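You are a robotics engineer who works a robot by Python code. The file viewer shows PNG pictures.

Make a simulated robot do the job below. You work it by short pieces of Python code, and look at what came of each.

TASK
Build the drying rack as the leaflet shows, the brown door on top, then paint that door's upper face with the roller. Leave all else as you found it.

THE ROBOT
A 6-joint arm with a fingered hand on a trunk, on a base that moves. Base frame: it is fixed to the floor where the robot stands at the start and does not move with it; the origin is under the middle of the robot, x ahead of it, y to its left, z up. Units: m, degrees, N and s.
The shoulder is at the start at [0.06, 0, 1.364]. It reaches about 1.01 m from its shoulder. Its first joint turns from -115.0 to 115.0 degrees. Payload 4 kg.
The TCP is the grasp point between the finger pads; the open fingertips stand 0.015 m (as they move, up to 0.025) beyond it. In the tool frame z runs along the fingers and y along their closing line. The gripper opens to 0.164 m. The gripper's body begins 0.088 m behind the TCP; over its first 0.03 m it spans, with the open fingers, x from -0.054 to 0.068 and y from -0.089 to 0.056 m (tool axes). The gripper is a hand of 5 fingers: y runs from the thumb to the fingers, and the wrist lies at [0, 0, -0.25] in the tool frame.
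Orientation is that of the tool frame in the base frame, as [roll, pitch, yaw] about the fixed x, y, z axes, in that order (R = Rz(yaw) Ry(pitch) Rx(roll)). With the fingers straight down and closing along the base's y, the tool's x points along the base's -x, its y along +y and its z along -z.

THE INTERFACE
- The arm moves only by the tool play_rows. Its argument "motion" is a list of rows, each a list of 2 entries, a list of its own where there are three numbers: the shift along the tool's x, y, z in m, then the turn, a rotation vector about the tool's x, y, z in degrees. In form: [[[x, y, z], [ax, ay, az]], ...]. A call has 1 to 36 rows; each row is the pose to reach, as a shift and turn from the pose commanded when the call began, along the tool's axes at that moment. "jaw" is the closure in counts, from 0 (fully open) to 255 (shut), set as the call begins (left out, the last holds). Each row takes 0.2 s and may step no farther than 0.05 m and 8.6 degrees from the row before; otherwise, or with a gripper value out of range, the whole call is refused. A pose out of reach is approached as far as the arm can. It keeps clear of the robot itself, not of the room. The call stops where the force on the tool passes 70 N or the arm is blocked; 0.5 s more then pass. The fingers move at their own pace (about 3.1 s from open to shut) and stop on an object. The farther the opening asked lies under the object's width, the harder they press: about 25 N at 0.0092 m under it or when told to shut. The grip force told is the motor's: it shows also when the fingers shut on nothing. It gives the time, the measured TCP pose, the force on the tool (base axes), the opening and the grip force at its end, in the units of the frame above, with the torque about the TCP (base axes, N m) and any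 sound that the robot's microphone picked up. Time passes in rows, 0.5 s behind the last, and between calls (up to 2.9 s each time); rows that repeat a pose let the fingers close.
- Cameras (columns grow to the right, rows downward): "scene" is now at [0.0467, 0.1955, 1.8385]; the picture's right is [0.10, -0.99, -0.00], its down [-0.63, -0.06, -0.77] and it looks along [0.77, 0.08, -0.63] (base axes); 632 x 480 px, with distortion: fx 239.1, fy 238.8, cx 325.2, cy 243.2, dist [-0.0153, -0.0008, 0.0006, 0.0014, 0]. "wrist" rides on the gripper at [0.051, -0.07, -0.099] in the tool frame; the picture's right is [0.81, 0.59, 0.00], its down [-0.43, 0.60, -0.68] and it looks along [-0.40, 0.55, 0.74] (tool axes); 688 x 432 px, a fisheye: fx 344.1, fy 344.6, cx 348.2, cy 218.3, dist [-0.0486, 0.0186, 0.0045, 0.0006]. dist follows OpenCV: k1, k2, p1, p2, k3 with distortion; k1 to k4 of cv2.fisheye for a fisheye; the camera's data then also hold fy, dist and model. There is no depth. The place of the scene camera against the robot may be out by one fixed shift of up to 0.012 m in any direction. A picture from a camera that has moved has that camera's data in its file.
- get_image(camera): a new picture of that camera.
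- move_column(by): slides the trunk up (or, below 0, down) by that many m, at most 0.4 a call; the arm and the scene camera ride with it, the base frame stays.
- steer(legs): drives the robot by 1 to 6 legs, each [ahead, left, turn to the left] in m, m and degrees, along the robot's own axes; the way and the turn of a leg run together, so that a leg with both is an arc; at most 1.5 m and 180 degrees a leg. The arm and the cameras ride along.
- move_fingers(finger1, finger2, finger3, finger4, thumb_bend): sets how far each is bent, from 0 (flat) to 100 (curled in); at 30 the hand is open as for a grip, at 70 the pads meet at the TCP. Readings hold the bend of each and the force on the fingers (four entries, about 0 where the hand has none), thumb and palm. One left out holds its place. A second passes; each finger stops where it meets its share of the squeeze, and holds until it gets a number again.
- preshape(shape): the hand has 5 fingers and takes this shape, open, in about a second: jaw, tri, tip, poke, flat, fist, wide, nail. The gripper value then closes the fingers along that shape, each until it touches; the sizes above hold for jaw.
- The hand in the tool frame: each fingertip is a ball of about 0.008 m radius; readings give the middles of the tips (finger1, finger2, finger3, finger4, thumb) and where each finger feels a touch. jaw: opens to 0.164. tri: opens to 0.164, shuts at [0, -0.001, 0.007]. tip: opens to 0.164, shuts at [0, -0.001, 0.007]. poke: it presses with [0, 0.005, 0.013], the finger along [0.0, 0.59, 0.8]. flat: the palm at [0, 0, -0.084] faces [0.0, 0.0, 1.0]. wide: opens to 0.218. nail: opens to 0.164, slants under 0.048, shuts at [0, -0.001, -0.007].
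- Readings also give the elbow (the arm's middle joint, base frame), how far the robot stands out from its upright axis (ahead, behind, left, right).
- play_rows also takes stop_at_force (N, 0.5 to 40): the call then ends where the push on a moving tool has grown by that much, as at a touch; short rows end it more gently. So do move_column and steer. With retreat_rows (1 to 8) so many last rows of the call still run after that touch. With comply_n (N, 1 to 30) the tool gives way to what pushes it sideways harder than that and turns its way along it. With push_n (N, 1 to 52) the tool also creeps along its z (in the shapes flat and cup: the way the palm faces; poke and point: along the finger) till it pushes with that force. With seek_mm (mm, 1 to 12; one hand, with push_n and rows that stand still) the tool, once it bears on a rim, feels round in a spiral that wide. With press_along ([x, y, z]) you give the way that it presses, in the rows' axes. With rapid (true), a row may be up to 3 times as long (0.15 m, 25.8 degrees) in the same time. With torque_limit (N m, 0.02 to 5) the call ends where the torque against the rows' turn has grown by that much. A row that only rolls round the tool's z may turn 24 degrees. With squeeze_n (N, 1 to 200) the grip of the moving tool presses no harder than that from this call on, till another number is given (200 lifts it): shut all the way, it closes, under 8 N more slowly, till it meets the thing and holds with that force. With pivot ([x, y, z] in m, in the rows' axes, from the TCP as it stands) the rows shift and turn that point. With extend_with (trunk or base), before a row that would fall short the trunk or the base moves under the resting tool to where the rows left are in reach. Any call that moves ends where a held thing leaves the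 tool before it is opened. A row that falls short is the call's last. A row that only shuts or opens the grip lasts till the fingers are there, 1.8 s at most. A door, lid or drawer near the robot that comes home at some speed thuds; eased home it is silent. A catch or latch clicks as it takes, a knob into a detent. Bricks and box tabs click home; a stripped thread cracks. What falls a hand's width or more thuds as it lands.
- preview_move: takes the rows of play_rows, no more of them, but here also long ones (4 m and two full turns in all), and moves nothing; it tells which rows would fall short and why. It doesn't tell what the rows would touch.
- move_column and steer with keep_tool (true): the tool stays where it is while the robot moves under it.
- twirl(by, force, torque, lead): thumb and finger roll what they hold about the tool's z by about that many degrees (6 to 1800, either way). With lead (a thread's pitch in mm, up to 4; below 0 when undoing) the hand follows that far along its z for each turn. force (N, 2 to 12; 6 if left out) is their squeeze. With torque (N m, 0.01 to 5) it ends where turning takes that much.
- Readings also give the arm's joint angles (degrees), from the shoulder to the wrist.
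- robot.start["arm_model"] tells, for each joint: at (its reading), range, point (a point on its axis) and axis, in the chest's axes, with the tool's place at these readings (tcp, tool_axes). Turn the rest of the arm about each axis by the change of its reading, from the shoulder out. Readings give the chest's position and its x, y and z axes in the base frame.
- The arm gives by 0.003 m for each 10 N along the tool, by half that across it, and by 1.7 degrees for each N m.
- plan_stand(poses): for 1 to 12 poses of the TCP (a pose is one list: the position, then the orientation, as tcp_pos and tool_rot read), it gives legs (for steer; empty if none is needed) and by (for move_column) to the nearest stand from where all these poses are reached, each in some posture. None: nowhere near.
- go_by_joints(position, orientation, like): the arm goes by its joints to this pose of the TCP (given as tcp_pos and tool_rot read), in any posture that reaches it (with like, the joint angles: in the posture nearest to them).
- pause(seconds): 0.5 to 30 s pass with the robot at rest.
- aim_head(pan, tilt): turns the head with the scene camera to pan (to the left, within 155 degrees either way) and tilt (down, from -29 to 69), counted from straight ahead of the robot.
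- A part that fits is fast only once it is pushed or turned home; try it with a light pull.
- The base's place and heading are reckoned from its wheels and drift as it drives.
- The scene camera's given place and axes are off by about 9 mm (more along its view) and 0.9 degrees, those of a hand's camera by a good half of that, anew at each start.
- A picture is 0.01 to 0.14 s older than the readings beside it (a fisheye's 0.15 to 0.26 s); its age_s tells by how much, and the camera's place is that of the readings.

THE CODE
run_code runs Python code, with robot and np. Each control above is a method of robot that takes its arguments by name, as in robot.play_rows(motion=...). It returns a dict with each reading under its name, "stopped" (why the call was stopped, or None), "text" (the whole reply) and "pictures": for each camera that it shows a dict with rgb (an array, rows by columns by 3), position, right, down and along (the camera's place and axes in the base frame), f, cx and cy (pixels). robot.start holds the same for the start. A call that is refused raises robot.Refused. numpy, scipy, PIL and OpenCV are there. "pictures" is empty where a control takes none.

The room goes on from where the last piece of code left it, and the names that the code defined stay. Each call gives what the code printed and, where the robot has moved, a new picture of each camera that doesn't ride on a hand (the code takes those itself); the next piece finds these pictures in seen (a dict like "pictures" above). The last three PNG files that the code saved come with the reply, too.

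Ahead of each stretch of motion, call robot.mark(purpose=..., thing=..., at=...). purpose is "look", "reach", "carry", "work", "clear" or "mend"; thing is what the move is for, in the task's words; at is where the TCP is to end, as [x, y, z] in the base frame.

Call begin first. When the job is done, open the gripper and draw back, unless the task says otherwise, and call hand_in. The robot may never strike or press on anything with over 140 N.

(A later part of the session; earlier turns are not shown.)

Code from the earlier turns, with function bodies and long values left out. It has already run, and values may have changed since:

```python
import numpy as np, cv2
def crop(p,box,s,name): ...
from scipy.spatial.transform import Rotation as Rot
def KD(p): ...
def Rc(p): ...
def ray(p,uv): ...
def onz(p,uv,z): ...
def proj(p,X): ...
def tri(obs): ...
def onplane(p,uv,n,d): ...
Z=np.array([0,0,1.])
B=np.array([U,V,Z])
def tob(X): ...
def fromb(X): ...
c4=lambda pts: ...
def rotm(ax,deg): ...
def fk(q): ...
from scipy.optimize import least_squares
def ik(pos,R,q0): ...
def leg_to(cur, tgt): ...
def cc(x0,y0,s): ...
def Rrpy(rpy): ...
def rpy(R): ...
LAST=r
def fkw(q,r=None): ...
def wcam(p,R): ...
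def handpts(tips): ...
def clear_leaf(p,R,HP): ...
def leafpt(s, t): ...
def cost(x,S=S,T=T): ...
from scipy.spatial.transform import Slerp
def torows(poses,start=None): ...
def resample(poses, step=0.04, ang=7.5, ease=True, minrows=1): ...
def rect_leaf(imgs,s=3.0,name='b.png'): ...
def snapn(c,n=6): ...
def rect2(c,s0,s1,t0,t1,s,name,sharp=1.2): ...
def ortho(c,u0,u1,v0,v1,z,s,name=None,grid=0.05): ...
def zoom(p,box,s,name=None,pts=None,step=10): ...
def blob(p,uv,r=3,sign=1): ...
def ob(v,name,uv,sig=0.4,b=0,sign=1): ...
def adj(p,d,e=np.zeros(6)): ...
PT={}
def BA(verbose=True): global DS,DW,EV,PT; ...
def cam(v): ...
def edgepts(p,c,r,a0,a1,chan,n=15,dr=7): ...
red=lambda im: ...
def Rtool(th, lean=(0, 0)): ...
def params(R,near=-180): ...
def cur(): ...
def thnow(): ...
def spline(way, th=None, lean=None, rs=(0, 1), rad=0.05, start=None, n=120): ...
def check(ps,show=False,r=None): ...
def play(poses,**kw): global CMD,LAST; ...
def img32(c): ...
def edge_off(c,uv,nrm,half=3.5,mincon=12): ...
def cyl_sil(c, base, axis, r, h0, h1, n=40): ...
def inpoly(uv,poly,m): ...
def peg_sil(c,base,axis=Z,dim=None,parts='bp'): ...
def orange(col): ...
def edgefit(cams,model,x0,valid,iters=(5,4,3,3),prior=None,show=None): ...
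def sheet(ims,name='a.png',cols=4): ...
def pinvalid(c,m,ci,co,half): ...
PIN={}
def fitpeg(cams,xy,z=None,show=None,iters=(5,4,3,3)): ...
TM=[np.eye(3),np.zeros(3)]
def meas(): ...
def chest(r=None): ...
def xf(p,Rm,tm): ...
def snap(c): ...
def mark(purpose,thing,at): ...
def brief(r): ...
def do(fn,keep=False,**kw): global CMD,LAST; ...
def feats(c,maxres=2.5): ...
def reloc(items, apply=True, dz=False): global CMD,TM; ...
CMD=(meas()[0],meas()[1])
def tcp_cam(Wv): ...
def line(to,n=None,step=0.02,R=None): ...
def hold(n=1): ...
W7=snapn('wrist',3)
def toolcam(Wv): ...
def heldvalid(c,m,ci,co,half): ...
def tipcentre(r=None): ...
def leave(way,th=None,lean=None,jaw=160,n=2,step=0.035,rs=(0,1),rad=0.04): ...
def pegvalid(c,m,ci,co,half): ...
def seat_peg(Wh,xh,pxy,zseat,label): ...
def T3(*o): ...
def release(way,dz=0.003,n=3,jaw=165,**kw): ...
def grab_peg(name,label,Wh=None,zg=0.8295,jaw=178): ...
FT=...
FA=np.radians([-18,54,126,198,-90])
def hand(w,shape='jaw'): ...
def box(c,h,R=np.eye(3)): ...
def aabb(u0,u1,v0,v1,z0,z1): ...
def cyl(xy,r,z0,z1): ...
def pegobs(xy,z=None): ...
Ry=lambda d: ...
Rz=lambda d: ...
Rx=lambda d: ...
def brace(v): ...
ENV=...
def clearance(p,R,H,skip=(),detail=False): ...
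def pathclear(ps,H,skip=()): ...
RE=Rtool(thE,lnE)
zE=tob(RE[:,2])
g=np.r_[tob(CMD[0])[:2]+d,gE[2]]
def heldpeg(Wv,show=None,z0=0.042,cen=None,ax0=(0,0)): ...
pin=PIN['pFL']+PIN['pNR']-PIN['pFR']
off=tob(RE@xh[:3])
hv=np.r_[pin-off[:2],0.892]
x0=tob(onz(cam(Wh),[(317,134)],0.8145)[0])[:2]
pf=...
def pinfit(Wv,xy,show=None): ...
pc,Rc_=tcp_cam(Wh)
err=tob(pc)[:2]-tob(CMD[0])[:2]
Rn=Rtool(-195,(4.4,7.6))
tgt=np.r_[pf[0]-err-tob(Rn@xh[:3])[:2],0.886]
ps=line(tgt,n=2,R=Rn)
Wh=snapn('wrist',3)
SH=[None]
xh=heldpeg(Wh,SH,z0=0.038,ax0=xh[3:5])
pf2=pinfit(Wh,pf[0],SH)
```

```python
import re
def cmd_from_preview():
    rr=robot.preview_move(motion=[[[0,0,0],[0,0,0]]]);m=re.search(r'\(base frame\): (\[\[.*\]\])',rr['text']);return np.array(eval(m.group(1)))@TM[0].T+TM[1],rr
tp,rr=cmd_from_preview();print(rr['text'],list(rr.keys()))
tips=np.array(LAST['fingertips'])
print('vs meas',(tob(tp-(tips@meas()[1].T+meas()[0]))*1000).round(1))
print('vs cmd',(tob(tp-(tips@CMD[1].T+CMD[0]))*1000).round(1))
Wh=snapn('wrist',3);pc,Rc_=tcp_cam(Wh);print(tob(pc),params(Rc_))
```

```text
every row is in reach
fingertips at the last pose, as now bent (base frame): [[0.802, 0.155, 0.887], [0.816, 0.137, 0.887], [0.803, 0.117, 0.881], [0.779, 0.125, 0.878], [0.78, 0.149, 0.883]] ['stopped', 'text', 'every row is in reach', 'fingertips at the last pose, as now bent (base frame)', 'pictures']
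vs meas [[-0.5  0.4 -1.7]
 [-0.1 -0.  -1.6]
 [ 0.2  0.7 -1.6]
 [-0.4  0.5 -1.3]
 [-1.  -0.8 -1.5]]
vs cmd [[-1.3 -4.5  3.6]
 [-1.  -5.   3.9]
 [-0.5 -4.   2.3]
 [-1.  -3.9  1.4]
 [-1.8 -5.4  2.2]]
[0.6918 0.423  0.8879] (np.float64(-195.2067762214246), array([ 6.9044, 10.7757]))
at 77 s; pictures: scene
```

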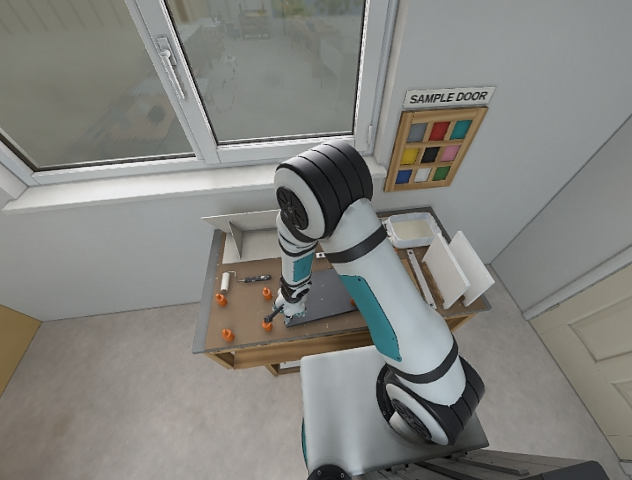

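```python
def sync():
    global CMD
    tp,rr=cmd_from_preview();p,R=meas();tips=np.array(LAST['fingertips']);d=(tp-(tips@R.T+p)).mean(0);CMD=(p+d,R);print('sync',tob(d*1000).round(1))
def joints(ps):
    q=np.array(LAST['joint angles']);c,C=chest();q,e=ik(C.T@(cur()[0]-c),C.T@cur()[1],q);Q=[q];E=[]
    for p,R in ps: q,e=ik(C.T@(p-c),C.T@R,q);Q.append(q);E.append(e)
    return np.array(Q),np.array(E)
def ratelimit(ps,mx=13):
    Q,E=joints(ps);out=[];prev=cur()
    for i,(p,R) in enumerate(ps):
        n=int(np.ceil(np.abs(Q[i+1]-Q[i]).max()/mx-1e-9)) or 1
        sl=Slerp([0,1],Rot.from_matrix([prev[1],R]))
        for k in range(1,n+1): out.append((prev[0]+(p-prev[0])*k/n,sl(k/n).as_matrix()))
        prev=(p,R)
    return out
def check(ps,show=False):
    Q,E=joints(ps);print('rows',len(ps),'ik err',round(E.max(),1),'q min',Q.min(0).round(0),'max',Q.max(0).round(0),'max step',np.abs(np.diff(Q,axis=0)).max().round(0))
    if show: print(Q.round(0))
    return E.max()
def upright(R,ax_t,dth=0):
    a_=R@ax_t;a_/=np.linalg.norm(a_);k=np.cross(a_,Z);Rn=Rot.from_rotvec(k/np.linalg.norm(k)*np.arccos(a_[2])).as_matrix()@R
    return Rz(dth)@Rn
sync()
err=tob(pc)[:2]-tob(CMD[0])[:2]
axt=np.r_[xh[3:5]*0.93,-1];Rn=upright(CMD[1],axt,35);print(params(Rn))
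tgt=np.r_[np.array([0.6934,0.4255])-err-tob(Rn@xh[:3])[:2],0.887]
ps=ratelimit(line(tgt,n=5,R=Rn),9);check(ps,True);check(ps+[(fromb(np.r_[tgt[:2],z]),Rn) for z in (0.87,0.855,0.84)])
play(ps)
Wh=snapn('wrist',3);SH=[None];xh=heldpeg(Wh,SH,z0=0.038,ax0=xh[3:5]);pf2=pinfit(Wh,pf[0],SH);print(pf2,tob(tcp_cam(Wh)[0]))
print('axis',np.degrees(tob(tcp_cam(Wh)[1]@np.r_[xh[3:5],-1])[:2]));sheet(SH)
```

```text
sync [-0.4  0.2 -1.5]
(np.float64(-160.26791488957045), array([-0.8731,  8.9809]))
rows 11 ik err 0.0 q min [-34.  40.   0. 123.  37.   5. -52.] max [-33.  41.   0. 129. 102.  14. -23.] max step 9.0
[[-34.  40.   0. 129. 102.   5. -52.]
 [-34.  40.   0. 129.  96.   5. -48.]
 [-34.  40.   0. 129.  90.   6. -44.]
 [-34.  40.   0. 128.  81.   6. -38.]
 [-34.  40.   0. 128.  73.   7. -33.]
 [-34.  40.   0. 127.  66.   7. -30.]
 [-33.  40.   0. 127.  60.   8. -27.]
 [-33.  41.   0. 126.  55.   9. -25.]
 [-33.  41.   0. 126.  51.  10. -24.]
 [-33.  41.   0. 125.  44.  12. -23.]
 [-33.  41.   0. 124.  39.  13. -23.]
 [-33.  41.   0. 123.  37.  14. -23.]]
rows 14 ik err 0.0 q min [-34.  40.   0. 120.  37.   5. -52.] max [-33.  49.   0. 129. 102.  14. -23.] max step 9.0
t 80.1 stopped None tcp [0.6909 0.4252 0.8867] th,lean [-160.1   -1.1    8.6] F [-0.1 -0.4  0.1] T [-0.04  0.    0.05] w 0.0302 gf 24.9 ff [20.6, 20.4, 22.4, 23.1, 23.7, 0.0] q [-33.2, 41.3, 0.0, 123.3, 34.6, 14.0, -20.7]
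  > touch: [[0.0144, -0.0048, 0.0047], [0.0092, 0.0117, 0.0057], [-0.0099, 0.0122, 0.0057], [-0.0159, -0.0064, 0.006], [-0.0012, -0.0158, 0.005]]
  meas-cmd mm [-1.   0.4 -0.3] deg [-0.34  0.22  0.19]
held base [-6.9245  0.0249 40.0354] tilt deg [8.8091 3.6345] centre at tips [-1.65    2.1869] by tips [-1.7218  0.1939] dr 0.84 41 0.28
(array([0.6931, 0.4264]), np.int64(27), np.float64(0.3226155857043015)) [0.6929 0.4265 0.8852]
axis [1.5755 0.9072]
at 80 s; pictures: scene, a.png
```

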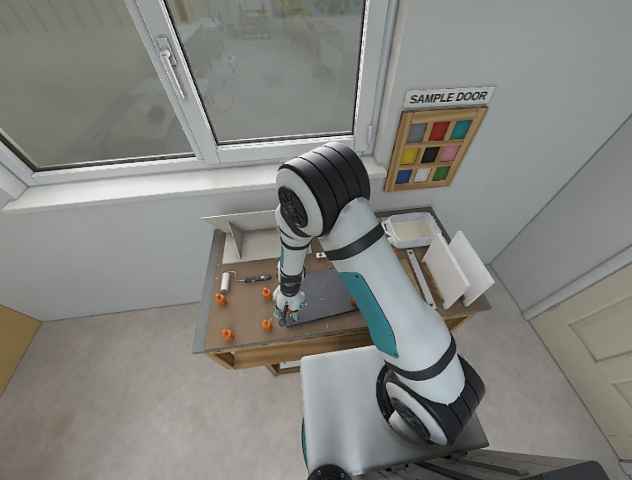

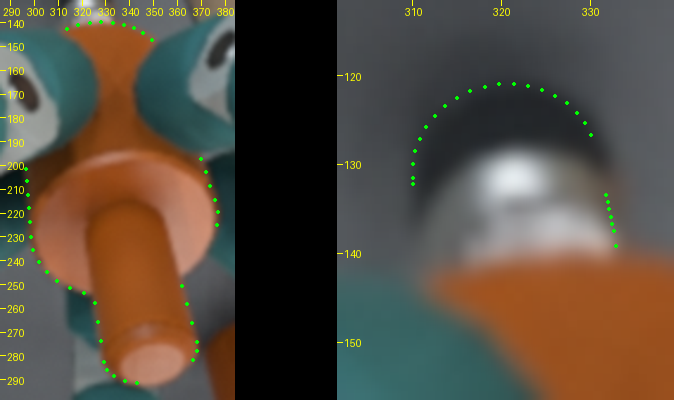

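```python
xh[:3]=[-0.0065,-0.0004,0.039]
t=seat_peg(Wh,xh,pf2[0],0.8435,'spacer 4 of the first tier')
PIN['pNL']=np.array([0.693,0.4245])
ENV['onpNL']=pegobs(PIN['pNL'],0.802)
```

```text
shift [-0.873   0.2373]
t 82.8 stopped None tcp [0.6915 0.4253 0.8437] th,lean [-160.2   -0.9    8.7] F [-0.2 -0.9  7.3] T [ 0.07 -0.06 -0.01] w 0.0304 gf 25.4 ff [20.7, 19.9, 24.2, 23.1, 24.4, 0.0] q [-33.3, 48.3, 0.0, 120.4, 47.8, 10.6, -34.0]
  > touch: [[0.0141, -0.0045, 0.0053], [0.0091, 0.0121, 0.0046], [-0.0103, 0.0139, 0.0057], [-0.0161, -0.0056, 0.0059], [-0.0018, -0.016, 0.0056]]
  meas-cmd mm [0.5 0.3 3.2] deg [-0.27  0.03  0.06]
at 83 s; pictures: scene
```

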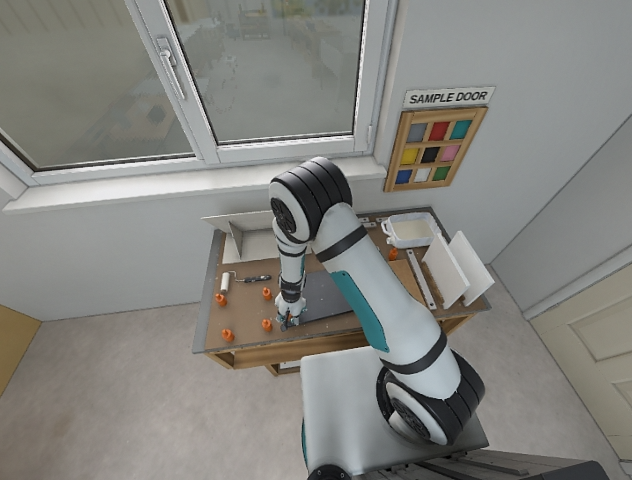

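```python
rc=np.array([0.9675,0.1385])
mark('reach','rail 1 of the first tier',np.r_[rc,0.805])
p,R=cur()
ps=[(p+[0,0,0.002],R)]*3+resample(spline([np.r_[t+[0,-0.004],0.925],np.r_[rc,0.915]],th=-180,lean=(0,0),rs=(0.15,0.9),rad=0.04),step=0.04)
ps=ratelimit(ps);assert check(ps)<1;pathclear(ps[3:],hand(0.056))
play(ps,jaw=165)
do(robot.preshape,keep=True,shape='tri')
Wh=snapn('wrist',3);W14=Wh;zoom(Wh,(0,0,688,432),2,'a.png',proj(cam(Wh),[PT['h1L'],PT['h1R']]),20)
P8=snapn('scene',4);crop(P8,(190,190,520,360),4,'b.png')
```

```text
rows 16 ik err 0.0 q min [-33.  36.   0.  82.   0.  10. -38.] max [  2.  56.   0. 124.  51.  42.   0.] max step 11.0
clearance 0 [('onpNL', 0.0108, 2), ('A', 0.044, 0), ('bench', 0.0561, 3), ('onpFL', 0.0818, 2)]
t 86.6 stopped None tcp [0.9683 0.1386 0.9164] th,lean [-179.7   -0.3   -0.1] F [-0.4 -0.3  0.2] T [ 0.02 -0.01  0.  ] w 0.0579 gf 0.0 ff [0.1, 0.0, 0.0, 0.1, 0.0, 0.0] q [2.0, 56.0, 0.0, 81.7, 0.0, 42.5, -2.8]
  meas-cmd mm [0.8 0.1 1.4] deg [-0.1   0.3   0.34]
t 87.5 stopped None tcp [0.9682 0.1386 0.9163] th,lean [-179.7   -0.2   -0.1] F [-0.2 -0.4 -0.4] T [ 0.01  0.04 -0.01] w 0.1587 gf 0.1 ff [0.0, 0.0, 0.0, 0.0, 0.0, 0.1] q [2.0, 55.9, 0.0, 81.8, -0.1, 42.4, -2.7]
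at 88 s; pictures: scene, a.png, b.png
```

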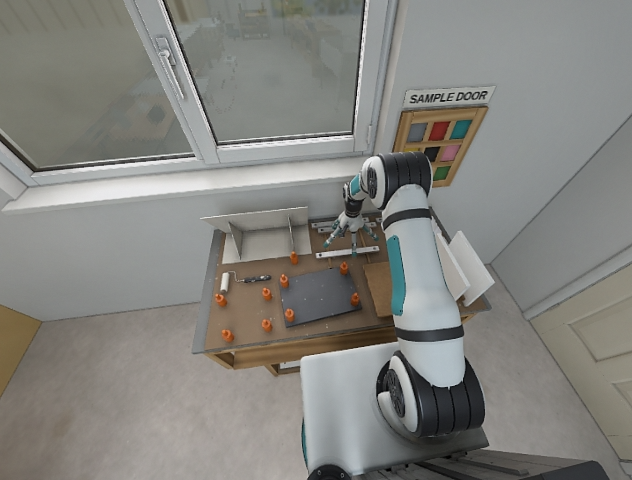

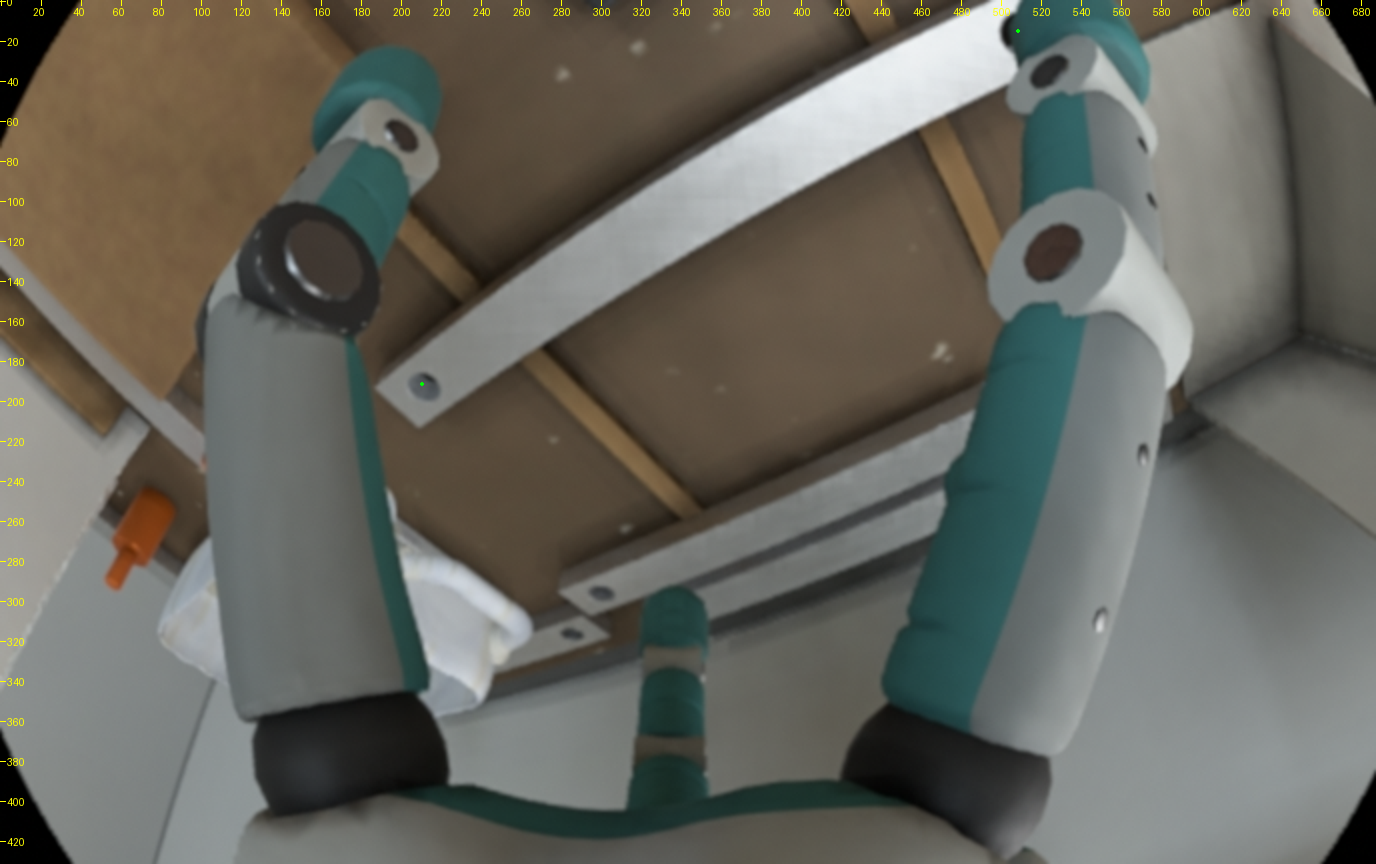

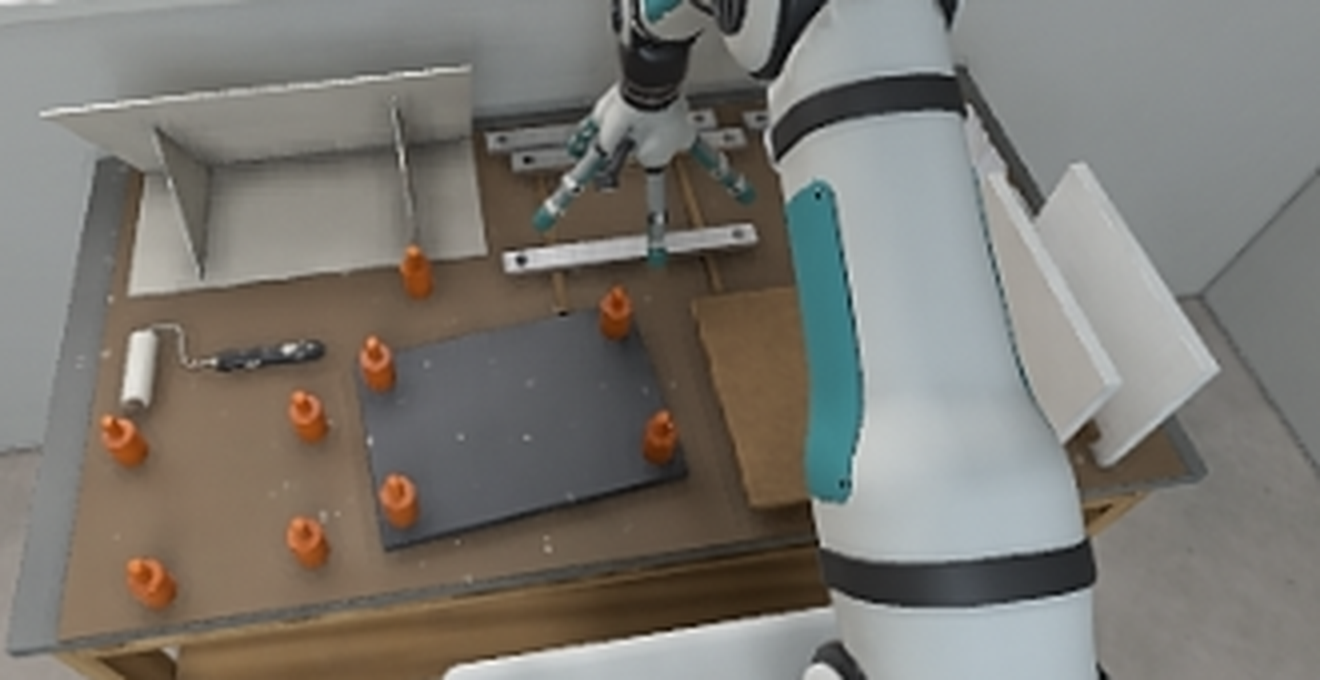

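```python
CMD=(CMD[0],Rot.from_rotvec(np.radians(fromb([0,0.3,0.33]))).as_matrix()@CMD[1])
def handtips(tips,sub=8):
    P=[]
    for i,t_ in enumerate(np.array(tips)):
        a_=FA[i];e=np.array([np.cos(a_),np.sin(a_),0]);rt=t_[:2]@e[:2]
        f=[np.interp(rt,FT[:,0],FT[:,k]) for k in range(1,6)]
        J=[(0.045,-0.085,0.0135),(f[0],f[1],0.0125),(f[2],f[3],0.0105),(rt,t_[2],0.0092)]
        for k in range(3):
            for s in np.linspace(0,1,sub):
                j=np.array(J[k])*(1-s)+np.array(J[k+1])*s;P.append(np.r_[e*j[0]+[0,0,j[1]],j[2],i])
    return np.array(P)
_yy,_xx=np.mgrid[0:432:2,0:688:2]
_D=ray(toolcam(W7),np.c_[_xx.ravel(),_yy.ravel()])
def fmask(tips=None,grow=5):
    H=handtips(LAST['fingertips'] if tips is None else tips);o=toolcam(W7)['position'];v=H[:,:3]-o;d=np.linalg.norm(v,axis=1)
    m=((_D@(v/d[:,None]).T)>np.cos(np.arcsin(H[:,3]/d))).any(1).reshape(_xx.shape).astype(np.uint8)
    m=cv2.resize(m,(688,432),interpolation=cv2.INTER_NEAREST);m[385:,110:530]=1
    yy,xx=np.mgrid[:432,:688];m[np.hypot(xx-348,yy-218)>355]=1
    return cv2.dilate(m,np.ones((2*grow+1,2*grow+1),np.uint8))>0
def masked(m,uv):
    x=np.clip(np.nan_to_num(uv[:,0]).round().astype(int),0,m.shape[1]-1);y=np.clip(np.nan_to_num(uv[:,1]).round().astype(int),0,m.shape[0]-1);return m[y,x]
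RAIL=np.array([0.15,0.015,0.13,0.0072])
def curves(c,P,Tn,N):
    uv=proj(c,P);t=proj(c,P+Tn*1e-4)-uv;t/=np.linalg.norm(t,axis=1)[:,None]+1e-12;nr=np.c_[t[:,1],-t[:,0]]
    nr*=np.sign(((proj(c,P+N*1e-4)-uv)*nr).sum(1))[:,None];return uv,nr
def rail_sil(c,p,R,dim=None):
    L,Wd,hs,hr=RAIL if dim is None else dim;P=[];Tn=[];N=[];K=[]
    for sg in (1,-1):
        for x in np.linspace(-L,L,50)[1:-1]: P.append([x,sg*Wd,0]);Tn.append([1,0,0]);N.append([0,sg,0]);K.append(0)
        for y in np.linspace(-Wd,Wd,11)[1:-1]: P.append([sg*L,y,0]);Tn.append([0,1,0]);N.append([sg,0,0]);K.append(1)
        for a_ in np.linspace(0,2*np.pi,24,endpoint=False):
            P.append([sg*hs+hr*np.cos(a_),hr*np.sin(a_),0]);Tn.append([-np.sin(a_),np.cos(a_),0]);N.append([-np.cos(a_),-np.sin(a_),0]);K.append(2)
    uv,nr=curves(c,np.array(P)@R.T+p,np.array(Tn,float)@R.T,np.array(N,float)@R.T);return uv,nr,np.array(K)
def railvalid(mask):
    def f(c,m,ci,co,half):
        ok=(np.abs(ci[:,0]-ci[:,2])<0.16*ci.mean(1)+3)&(ci.mean(1)>55)&((ci.mean(1)>co.mean(1)+8)|(orange(co)>0.04))
        return ok&~masked(mask,m[0]) if c['model']=='fisheye' and mask is not None else ok
    return f
def Rrail(yaw): return B.T@Rz(90+yaw)
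SH=[];mk=fmask()
x,n_,rms=edgefit([cam(Wh)],lambda c,x:rail_sil(c,fromb([x[0],x[1],0.806]),Rrail(x[2]*100),[x[3],x[4],0.13,x[5]]),[rc[0]+0.001,rc[1],-0.006,0.15,0.015,0.007],railvalid(mk),iters=(4,3,2.5),show=SH);print(x,n_,rms,tob(tcp_cam(Wh)[0]))
m=rail_sil(cam(Wh),fromb([x[0],x[1],0.806]),Rrail(x[2]*100),[x[3],x[4],0.13,x[5]])
Wm=dict(Wh);Wm['rgb']=(Wh['rgb']*np.where(mk,0.6,1)[...,None]).astype(np.uint8);zoom(Wm,(100,0,620,260),2.8,'a.png',m[0],20);
```

```text
[ 0.969   0.1383 -0.0047  0.1505  0.0141  0.0072] 126 0.04394071403617983 [0.9694 0.1393 0.9148]
at 88 s; pictures: a.png
```

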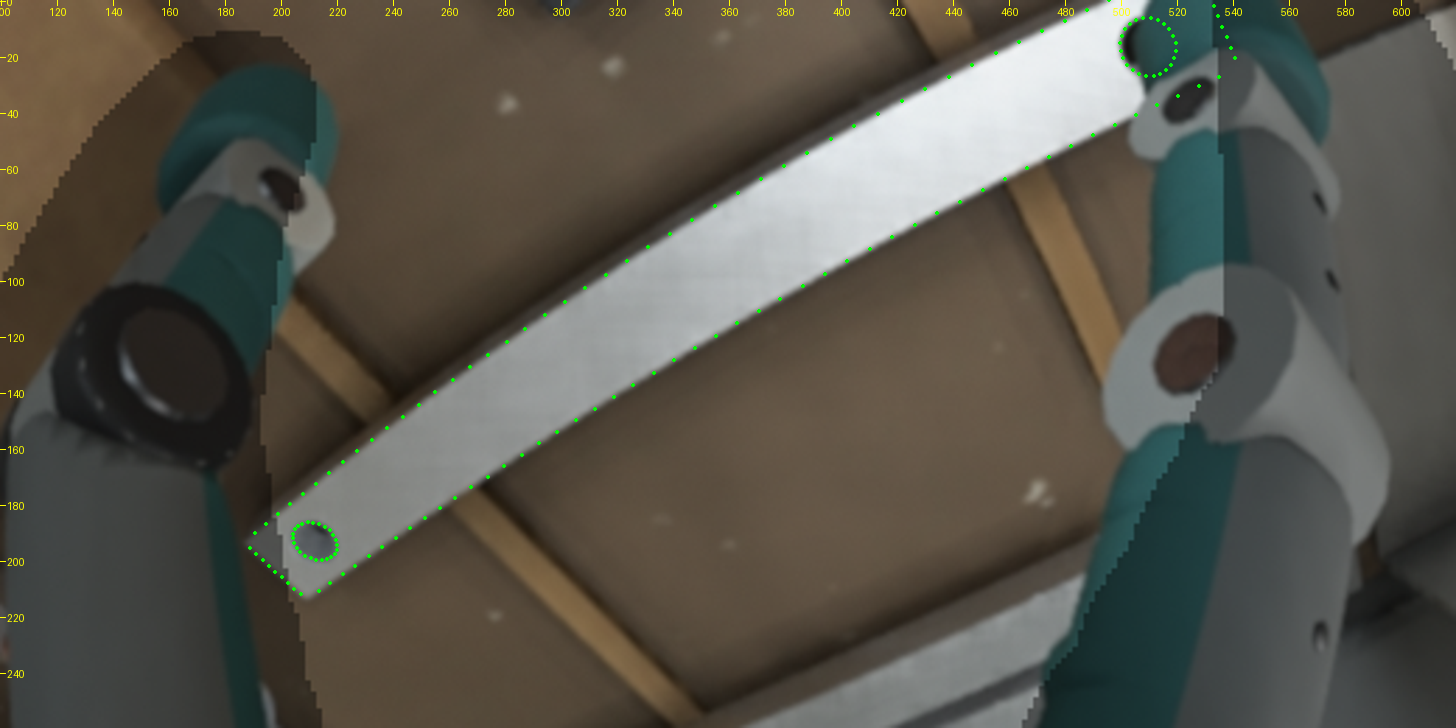

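```python
RAIL=np.array([0.1502,0.0141,0.13,0.0072])
pc,Rc_=tcp_cam(Wh);d=x[:2]-tob(pc)[:2];g=np.r_[tob(CMD[0])[:2]+d,0.8055]
ps=resample(spline([np.r_[g[:2],0.86],g],th=-180.5,lean=(0,0)),step=0.016);assert check(ps)<1
mark('reach','rail 1 of the first tier',g)
play(ps,jaw=170)
print(LAST['fingertips'])
assert np.linalg.norm(LAST['force'])<4
play(hold(1),jaw=255);print(LAST['fingertips'])
Wh=snapn('wrist',3);W15=Wh;zoom(Wh,(0,0,688,432),2,'a.png',None,20);
```

```text
rows 9 ik err 0.0 q min [ 2. 56.  0. 74.  0. 36. -3.] max [ 2. 70.  0. 82.  0. 43. -2.] max step 2.0
t 89.8 stopped None tcp [0.9675 0.1386 0.8061] th,lean [-180.7   -0.    -0.2] F [ 0.3  0.6 -0.3] T [0.01 0.06 0.01] w 0.0568 gf 5.4 ff [0.1, 0.0, 0.0, 0.0, 0.0, 0.1] q [2.0, 69.6, 0.0, 74.3, -0.3, 35.9, -1.5]
  meas-cmd mm [0.4 1.1 0.6] deg [-0.2   0.   -0.16]
[[0.109, -0.035, -0.0068], [0.0192, 0.0274, 0.0061], [-0.0192, 0.0271, 0.0064], [-0.1115, -0.0356, -0.0097], [-0.0001, -0.0371, 0.0065]]
t 91.7 stopped None tcp [0.9672 0.1382 0.8056] th,lean [-180.7   -0.    -0.2] F [-0.9 -0.1  0.4] T [-0.01  0.01  0.02] w 0.0288 gf 25.3 ff [0.1, 11.8, 12.5, 0.0, 23.7, 0.0] q [2.1, 69.7, 0.0, 74.3, -0.3, 35.9, -1.6]
  > mean force: [0.04, 0.05, 0.12]
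  > touch: [-, [0.007, 0.0098, 0.0048], [-0.0083, 0.0099, 0.0045], -, [-0.0008, -0.018, 0.0053]]
  meas-cmd mm [0.1 0.8 0.1] deg [-0.2   0.   -0.16]
[[0.1018, -0.033, -0.0014], [0.007, 0.0156, 0.0047], [-0.008, 0.0153, 0.0048], [-0.1029, -0.0325, -0.0018], [0.0001, -0.023, 0.0049]]
at 92 s; pictures: scene, a.png
```

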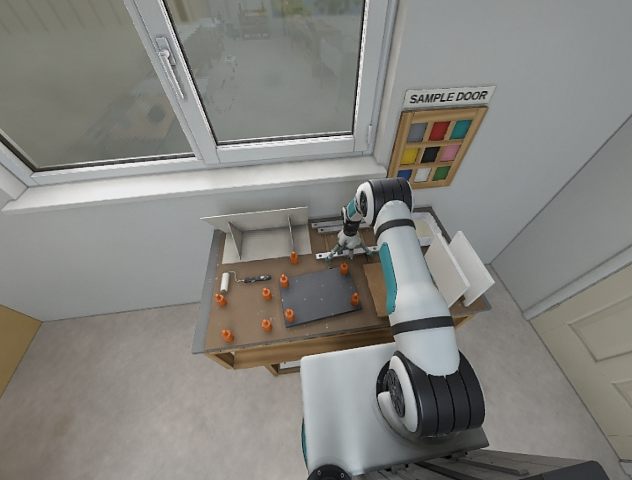

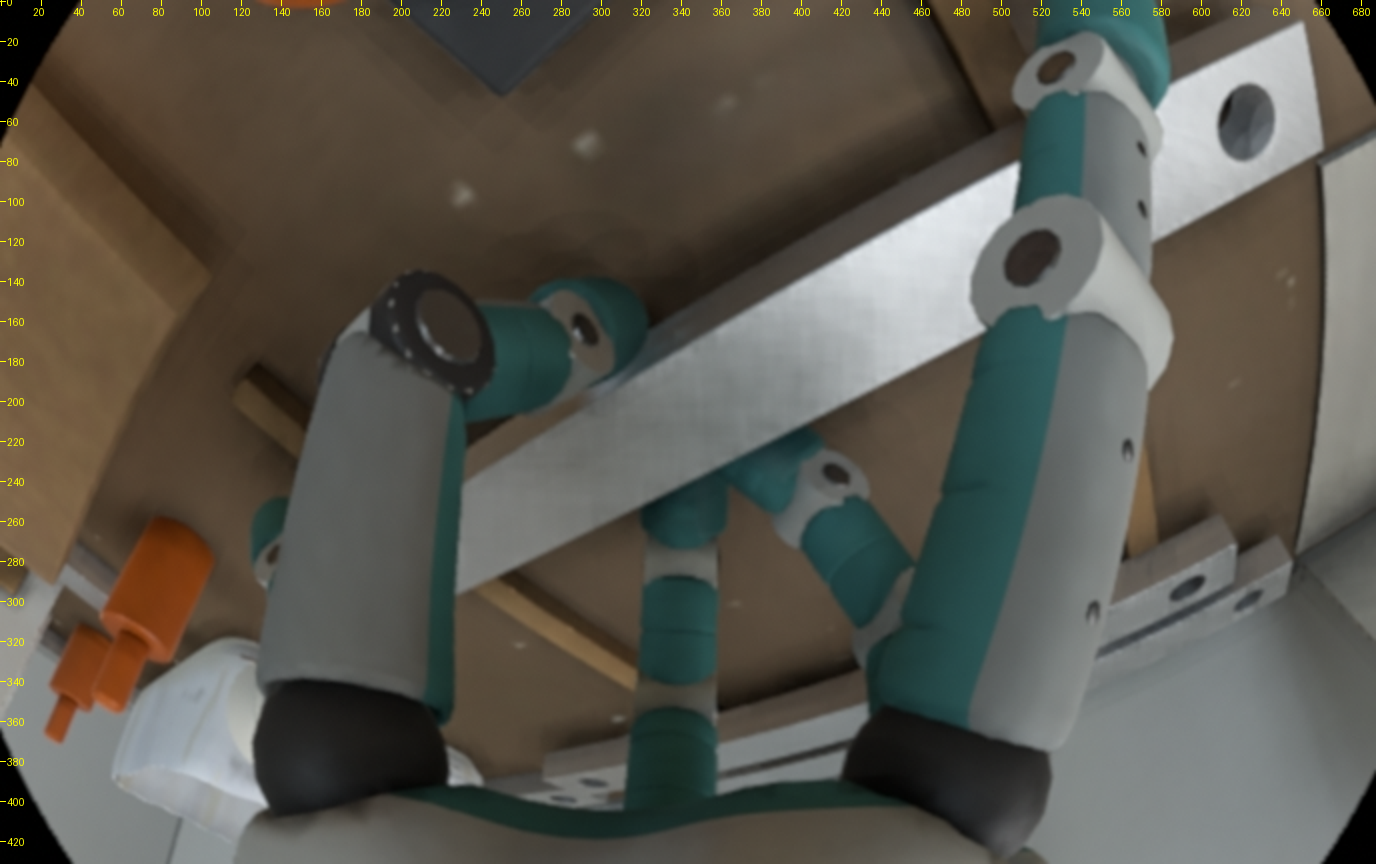

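```python
def Rheld(x): return Rot.from_rotvec(np.array(x[3:6])).as_matrix()@np.diag([1,-1,-1.])
def heldrail(Wv,x0=(0,-0.004,-0.001,0,0,0),show=None,sz=0.0007,sr=0.03,iters=(8,6,4,3,2.5)):
    mk=fmask(grow=7);x0=np.array(x0,float)
    x,n_,rms=edgefit([toolcam(Wv)],lambda c,x:rail_sil(c,np.array(x[:3]),Rheld(x)),x0,railvalid(mk),iters=iters,prior=lambda x:np.r_[(x[2]-x0[2])/sz,(x[3]-x0[3])/sr,(x[4]-x0[4])/0.05],show=show)
    print('held rail',x[:3]*1000,'rot',np.degrees(x[3:]),n_,round(rms,2));return x
SH=[];xr=heldrail(Wh,show=SH)
del ENV['rail1']
cF=(PIN['pFL']+PIN['pFR'])/2;YAW=5.25
hv=np.r_[cF+[0.004,0],0.908]
mark('carry','rail 1 of the first tier',np.r_[hv[:2],0.86])
ps=resample(spline([np.r_[g[:2]+[0.005,0],0.915],np.r_[hv[:2],0.915],hv],th=-180+YAW,lean=(0,0),rs=(0.3,0.9),rad=0.03),step=0.025);assert check(ps)<1
play(ps)
Wh=snapn('wrist',3);W16=Wh;xr=heldrail(Wh,xr,show=SH)
pts=np.r_[rail_sil(toolcam(Wh),xr[:3],Rheld(xr))[0],peg_sil(cam(Wh),fromb(np.r_[PIN['pFL'],0.802]))[0],peg_sil(cam(Wh),fromb(np.r_[PIN['pFR'],0.802]))[0]]
zoom(Wh,(0,0,688,432),2,'a.png',pts,20);
```

```text
held rail [ 0.0223 -1.1667 -1.0918] rot [-0.5987  1.442  -1.8955] 48 0.18
rows 14 ik err 0.0 q min [-16.  46.   0.  74.   0.  31.  -2.] max [  2.  70.   0. 102.   0.  41.  11.] max step 4.0
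t 95.0 stopped None tcp [0.8587 0.3097 0.9079] th,lean [-174.9   -0.3   -0.3] F [-0.5  0.5 -0.9] T [ 0.02 -0.02  0.01] w 0.0279 gf 25.3 ff [0.1, 14.2, 14.0, 0.1, 28.1, 0.0] q [-16.3, 47.2, 0.0, 101.9, -0.3, 31.1, 11.0]
  > touch: [-, [0.0081, 0.0087, 0.0046], [-0.0092, 0.009, 0.0052], -, [0.0002, -0.0186, 0.0058]]
  meas-cmd mm [ 0.6  1.2 -0.1] deg [-0.33  0.27 -0.11]
held rail [-0.1861 -2.5662 -1.1963] rot [ 0.1459  0.1045 -1.6713] 59 0.21
at 95 s; pictures: scene, a.png
```

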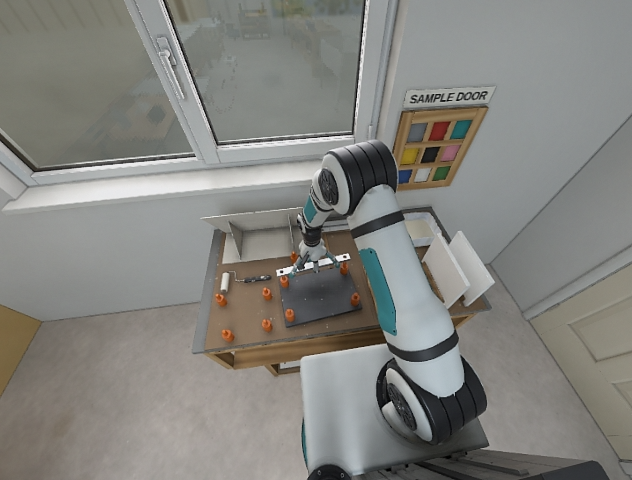

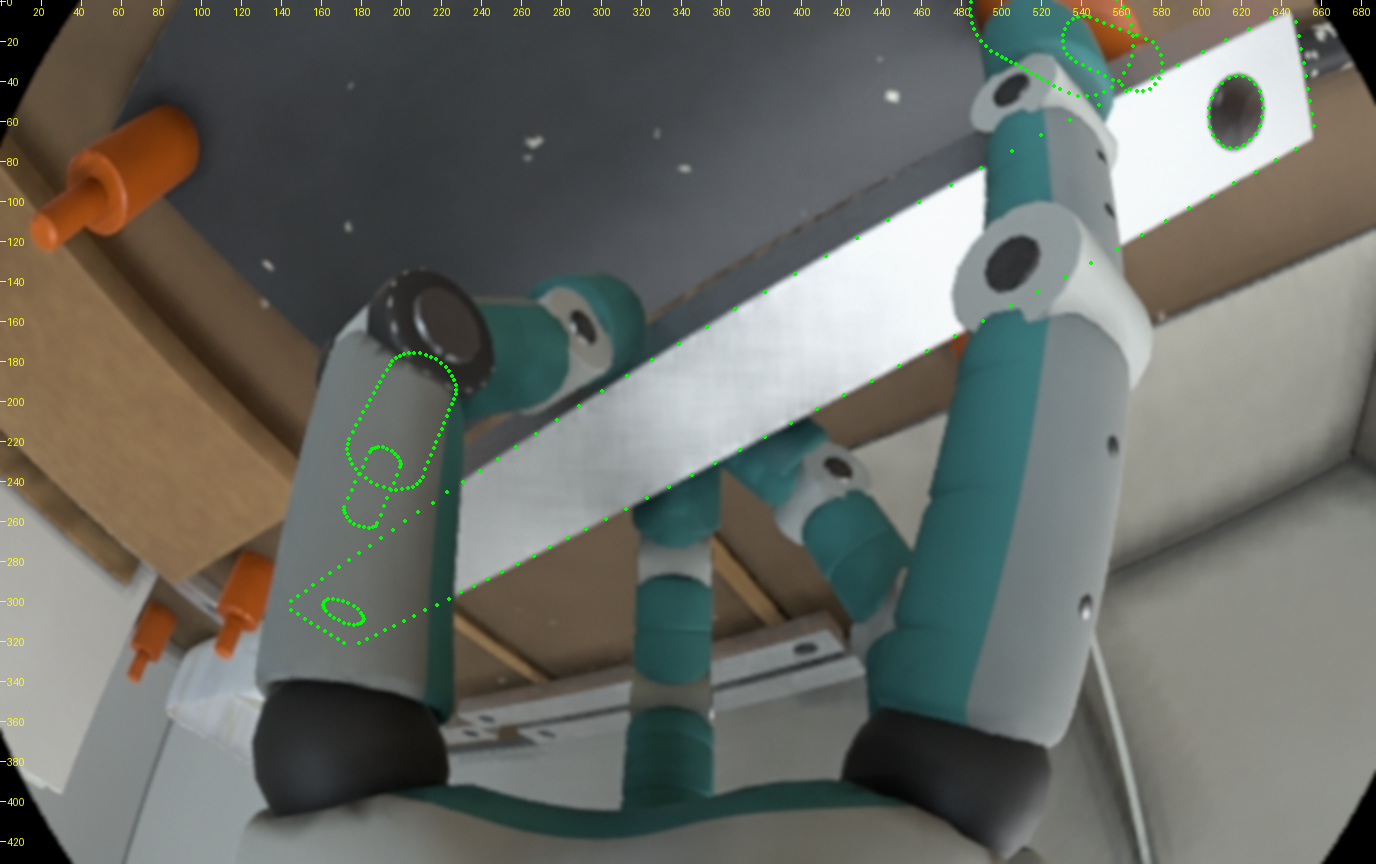

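```python
def touches(r=None):
    s=re.search(r'touch: (\[.*\])',(r or LAST)['text']).group(1);s=re.sub(r'(?<=[\[ ])-(?=[,\]])','None',s);return eval(s)
def edge_targets(c,m,valid,half):
    uv,nr=m[0],m[1];off,ok,ci,co=edge_off(c,uv,nr,half);ok&=valid(c,m,ci,co,half);return uv+nr*off[:,None],nr,ok
def speckobs(c,names,r,mask=None,maxd=6,mincon=10):
    o=[];g=img32(c).mean(2)
    for n in names:
        uv=proj(c,PT[n])[0]
        if not(r+4<uv[0]<g.shape[1]-r-4 and r+4<uv[1]<g.shape[0]-r-4): continue
        if mask is not None and masked(mask,uv[None])[0]: continue
        k=int(maxd);x0,y0=int(round(uv[0])),int(round(uv[1]))
        gs=cv2.GaussianBlur(g,(0,0),r/3)-cv2.GaussianBlur(g,(0,0),r*1.2);sub=gs[max(0,y0-k):y0+k+1,max(0,x0-k):x0+k+1];j=np.unravel_index(sub.argmax(),sub.shape)
        if sub.max()<mincon*0.4: continue
        try: b=np.array(blob(c,(max(0,x0-k)+j[1],max(0,y0-k)+j[0]),r))
        except Exception: continue
        if np.linalg.norm(b-uv)<=maxd: o.append((n,b))
    return o
def railjoint(Wv,Pv,xr,pegs,specksW,specksP,ycen=None,z0=-0.002,zs=0.002,show='a.png',box=None):
    # unknowns: rail in tool (6), wrist view error (6), head view error (6)
    mk=fmask(grow=7);cw0,cp0=cam(Wv),cam(Pv);tc=toolcam(Wv)
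    oW=speckobs(cw0,specksW,5,mk,8);oP=speckobs(cp0,specksP,2,None,2)
    def parts(x):
        cw=adj(cw0,np.zeros(6),x[6:12]);cp=adj(cp0,np.zeros(6),x[12:18])
        Rt=Rc(cw)@Rc(tc).T;pt=cw['position']-Rt@tc['position'];pr=pt+Rt@x[:3];Rr=Rt@Rheld(x[:6])
        ms=[(cw,rail_sil(cw,pr,Rr),railvalid(mk),0.5),(cp,rail_sil(cp,pr,Rr),lambda c,m,ci,co,h:railvalid(None)(c,m,ci,co,h)&(m[2]<2)&(ci.mean(1)>140)&~((co[:,1]-co[:,0])>10),0.4)]
        for X in pegs:
            ms.append((cw,peg_sil(cw,fromb(X)),lambda c,m,ci,co,h:pegvalid(c,m,ci,co,h)&~masked(mk,m[0]),0.5))
            ms.append((cp,peg_sil(cp,fromb(X)),pegvalid,0.4))
        return cw,cp,pt,Rt,pr,Rr,ms
    x=np.r_[xr,np.zeros(12)]
    for half in (5,4,3,2.5):
        cw,cp,pt,Rt,pr,Rr,ms=parts(x);tg=[edge_targets(c,m,v,half if c['model']=='fisheye' else 2) for c,m,v,s in ms]
        holes=[]
        for sg in (1,-1):
            uv=proj(cp,pr+Rr[:,0]*0.13*sg)[0];b=np.array(blob(cp,uv,2,-1))
            if np.linalg.norm(b-uv)<1.5 and sg in HOLES_OK: holes.append((sg,b))
        def f(x):
            cw,cp,pt,Rt,pr,Rr,ms=parts(x)
            res=[(((m[0]-t[0])*t[1]).sum(1))[t[2]]/s/2 for (c,m,v,s),t in zip(ms,tg)]
            res+=[(proj(cw,PT[n])[0]-b)/0.8 for n,b in oW]+[(proj(cp,PT[n])[0]-b)/0.35 for n,b in oP]
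            res+=[(proj(cp,pr+Rr[:,0]*0.13*sg)[0]-b)/0.2 for sg,b in holes]
            res+=[x[6:9]/0.0015,x[9:12]/0.003,x[12:15]/0.002,x[15:18]/0.003,[(x[2]-z0)/zs,(x[3]-xr[3])/0.03]]
            if ycen is not None: res.append([(x[1]-ycen)/0.0008])
            return np.concatenate(res)
        s=least_squares(f,x,loss='soft_l1',x_scale=1e-3,max_nfev=15);x=s.x
    cw,cp,pt,Rt,pr,Rr,ms=parts(x)
    print('rail in tool',x[:3]*1000,np.degrees(x[3:6]),'| wrist err',tob(x[6:9])*1000,np.degrees(tob(x[9:12])),'| head err',tob(x[12:15])*1000,np.degrees(tob(x[15:18])))
    print('n',[int(t[2].sum()) for t in tg],'specks',[(n,*np.round(proj(cw,PT[n])[0]-b,1).tolist()) for n,b in oW],len(oP),'holes',[(sg,np.round(proj(cp,pr+Rr[:,0]*0.13*sg)[0]-b,2).tolist()) for sg,b in holes],'cost',round(s.cost,1))
    print('holes at',tob(pr+Rr[:,0]*0.13),tob(pr-Rr[:,0]*0.13),'tcp',tob(pt),'cmd',tob(CMD[0]))
    if show:
        pp=np.concatenate([m[0][t[2]] for (c,m,v,s_),t in zip(ms,tg) if c['model']!='fisheye']);pw=np.concatenate([m[0][t[2]] for (c,m,v,s_),t in zip(ms,tg) if c['model']=='fisheye'])
        c0=proj(cp,pr)[0].astype(int)
        sheet([zoom(cp,(int(c0[0]-60),int(c0[1]-28),int(c0[0]+60),int(c0[1]+42)),9,None,pp),zoom(cw,(0,0,688,400),1.57,None,pw,40)],show,cols=1)
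    return x[:6],pr,Rr,pt,Rt
HOLES_OK=(1,-1)
tc_=touches();yc=((tc_[1][1]+tc_[2][1])/2+tc_[4][1])/2;print(yc)
P9=snapn('scene',8)
SP=['s1','s2','s3','s4','s5','s6','s7','s8','s9','t1','t5']
pegs=[np.r_[PIN[k],0.802] for k in PIN]
xj,pr,Rr,pt,Rt=railjoint(Wh,P9,xr,pegs,SP,SP,ycen=yc)
print(PIN)
```

```text
-0.004874999999999999
rail in tool [ 0.1235 -3.1933 -2.0621] [ 0.327  -0.4787 -1.2412] | wrist err [-1.1816 -0.1914 -2.1992] [-0.1557 -0.179  -0.2003] | head err [-1.5528 -0.5977  0.883 ] [-0.0089  0.0868 -0.0246]
n [59, 63, 4, 42, 0, 45, 58, 50, 0, 49] specks [('s1', -0.2, 1.2), ('s2', -0.4, 1.4), ('s4', -0.7, 1.0), ('s6', 0.2, -0.2), ('t1', -0.4, 1.2)] 9 holes [(1, [0.09, -0.05]), (-1, [0.1, 0.07])] cost 24.7
holes at [0.8421 0.4373 0.906 ] [0.8702 0.1789 0.91  ] tcp [0.8593 0.3082 0.9059] cmd [0.8582 0.3085 0.908 ]
{'pFL': array([0.8423, 0.437 ]), 'pFR': array([0.866, 0.18 ]), 'pNR': array([0.7166, 0.1648]), 'pNL': array([0.693 , 0.4245])}
at 95 s; pictures: a.png
```

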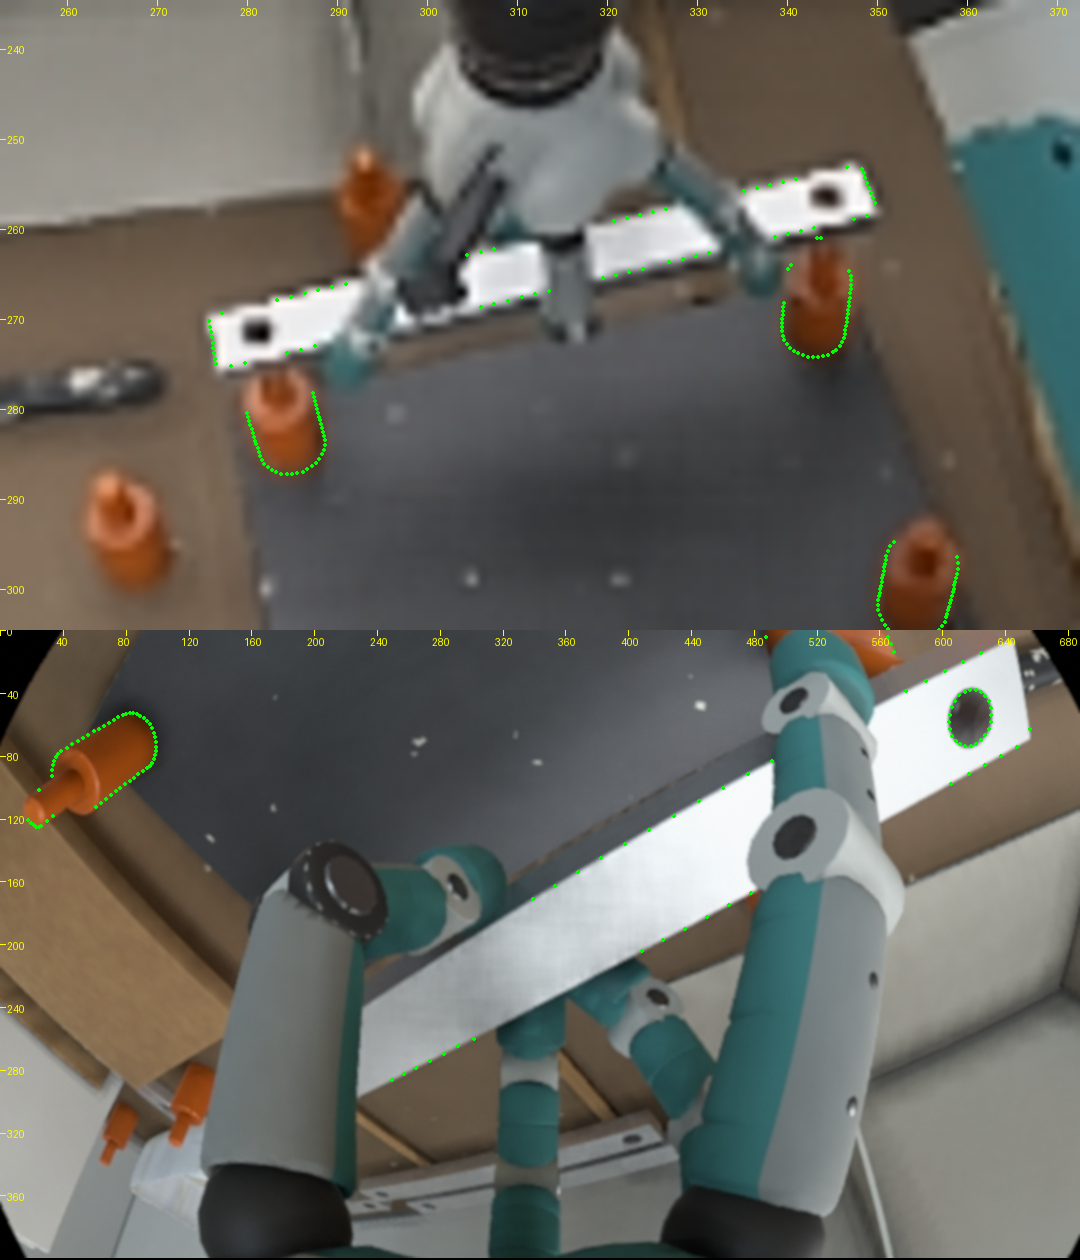

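```python
def seat_rail(pr,Rr,a,b,ztop,label,roll=False):
    a=np.array(a);b=np.array(b);c=(a+b)/2;d=(a-b)/np.linalg.norm(a-b)
    xi=fromb(np.r_[d,0]);xi*=np.sign(xi@Rr[:,0])
    if roll: Rm=np.array([xi,np.cross(Z,xi),Z]).T@Rr.T
    else:
        k=np.cross(Rr[:,0],xi);Rm=Rot.from_rotvec(k/np.linalg.norm(k)*np.arcsin(np.linalg.norm(k))).as_matrix()
    Rn=Rm@CMD[1];pn=lambda z:fromb(np.r_[c,z])+Rm@(CMD[0]-pr)
    print('turn',np.degrees(tob(Rot.from_matrix(Rm).as_rotvec())),'shift',(tob(pn(tob(pr)[2])-CMD[0]))*1000,'seat tcp',tob(pn(ztop)))
    mark('work',label,tob(pn(ztop)))
    ps=[(pn(ztop+dz),Rn) for dz in (0.040,0.034,0.030,0.026,0.022,0.018,0.013,0.008,0.003,0,-0.0025)]
    assert check(ps)<1;play(ps,stop_at_force=10);return pn,Rn
pn,Rn=seat_rail(pr,Rr,PIN['pFL']+[0,0.0007],PIN['pFR']-[0,0.0007],0.861,'rail 1 of the first tier')
Wh=snapn('wrist',2);zoom(Wh,(0,0,688,432),1.5,'a.png',None,40);
```

```text
turn [ 0.8598  0.0789 -0.9677] shift [-1.9673  0.3928  0.0034] seat tcp [0.8562 0.3089 0.861 ]
rows 11 ik err 0.0 q min [-16.  47.   0. 100.   0.  26.   9.] max [-16.  53.   0. 103.   2.  31.  10.] max step 2.0
t 97.6 stopped None tcp [0.8564 0.3105 0.8611] th,lean [-175.8   -0.1    0.8] F [ 0.6 -2.6  5.1] T [-0.02  0.03  0.03] w 0.0291 gf 25.6 ff [0.0, 13.9, 15.5, 0.0, 29.5, 0.0] q [-16.0, 53.3, 0.0, 99.9, 1.6, 26.7, 9.9]
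  > touch: [-, [0.0115, 0.0095, 0.0055], [-0.0102, 0.0089, 0.0059], -, [-0.0001, -0.0185, 0.0062]]
  meas-cmd mm [0.2 1.6 2.6] deg [-0.06 -0.01 -0.04]
at 98 s; pictures: scene, a.png
```

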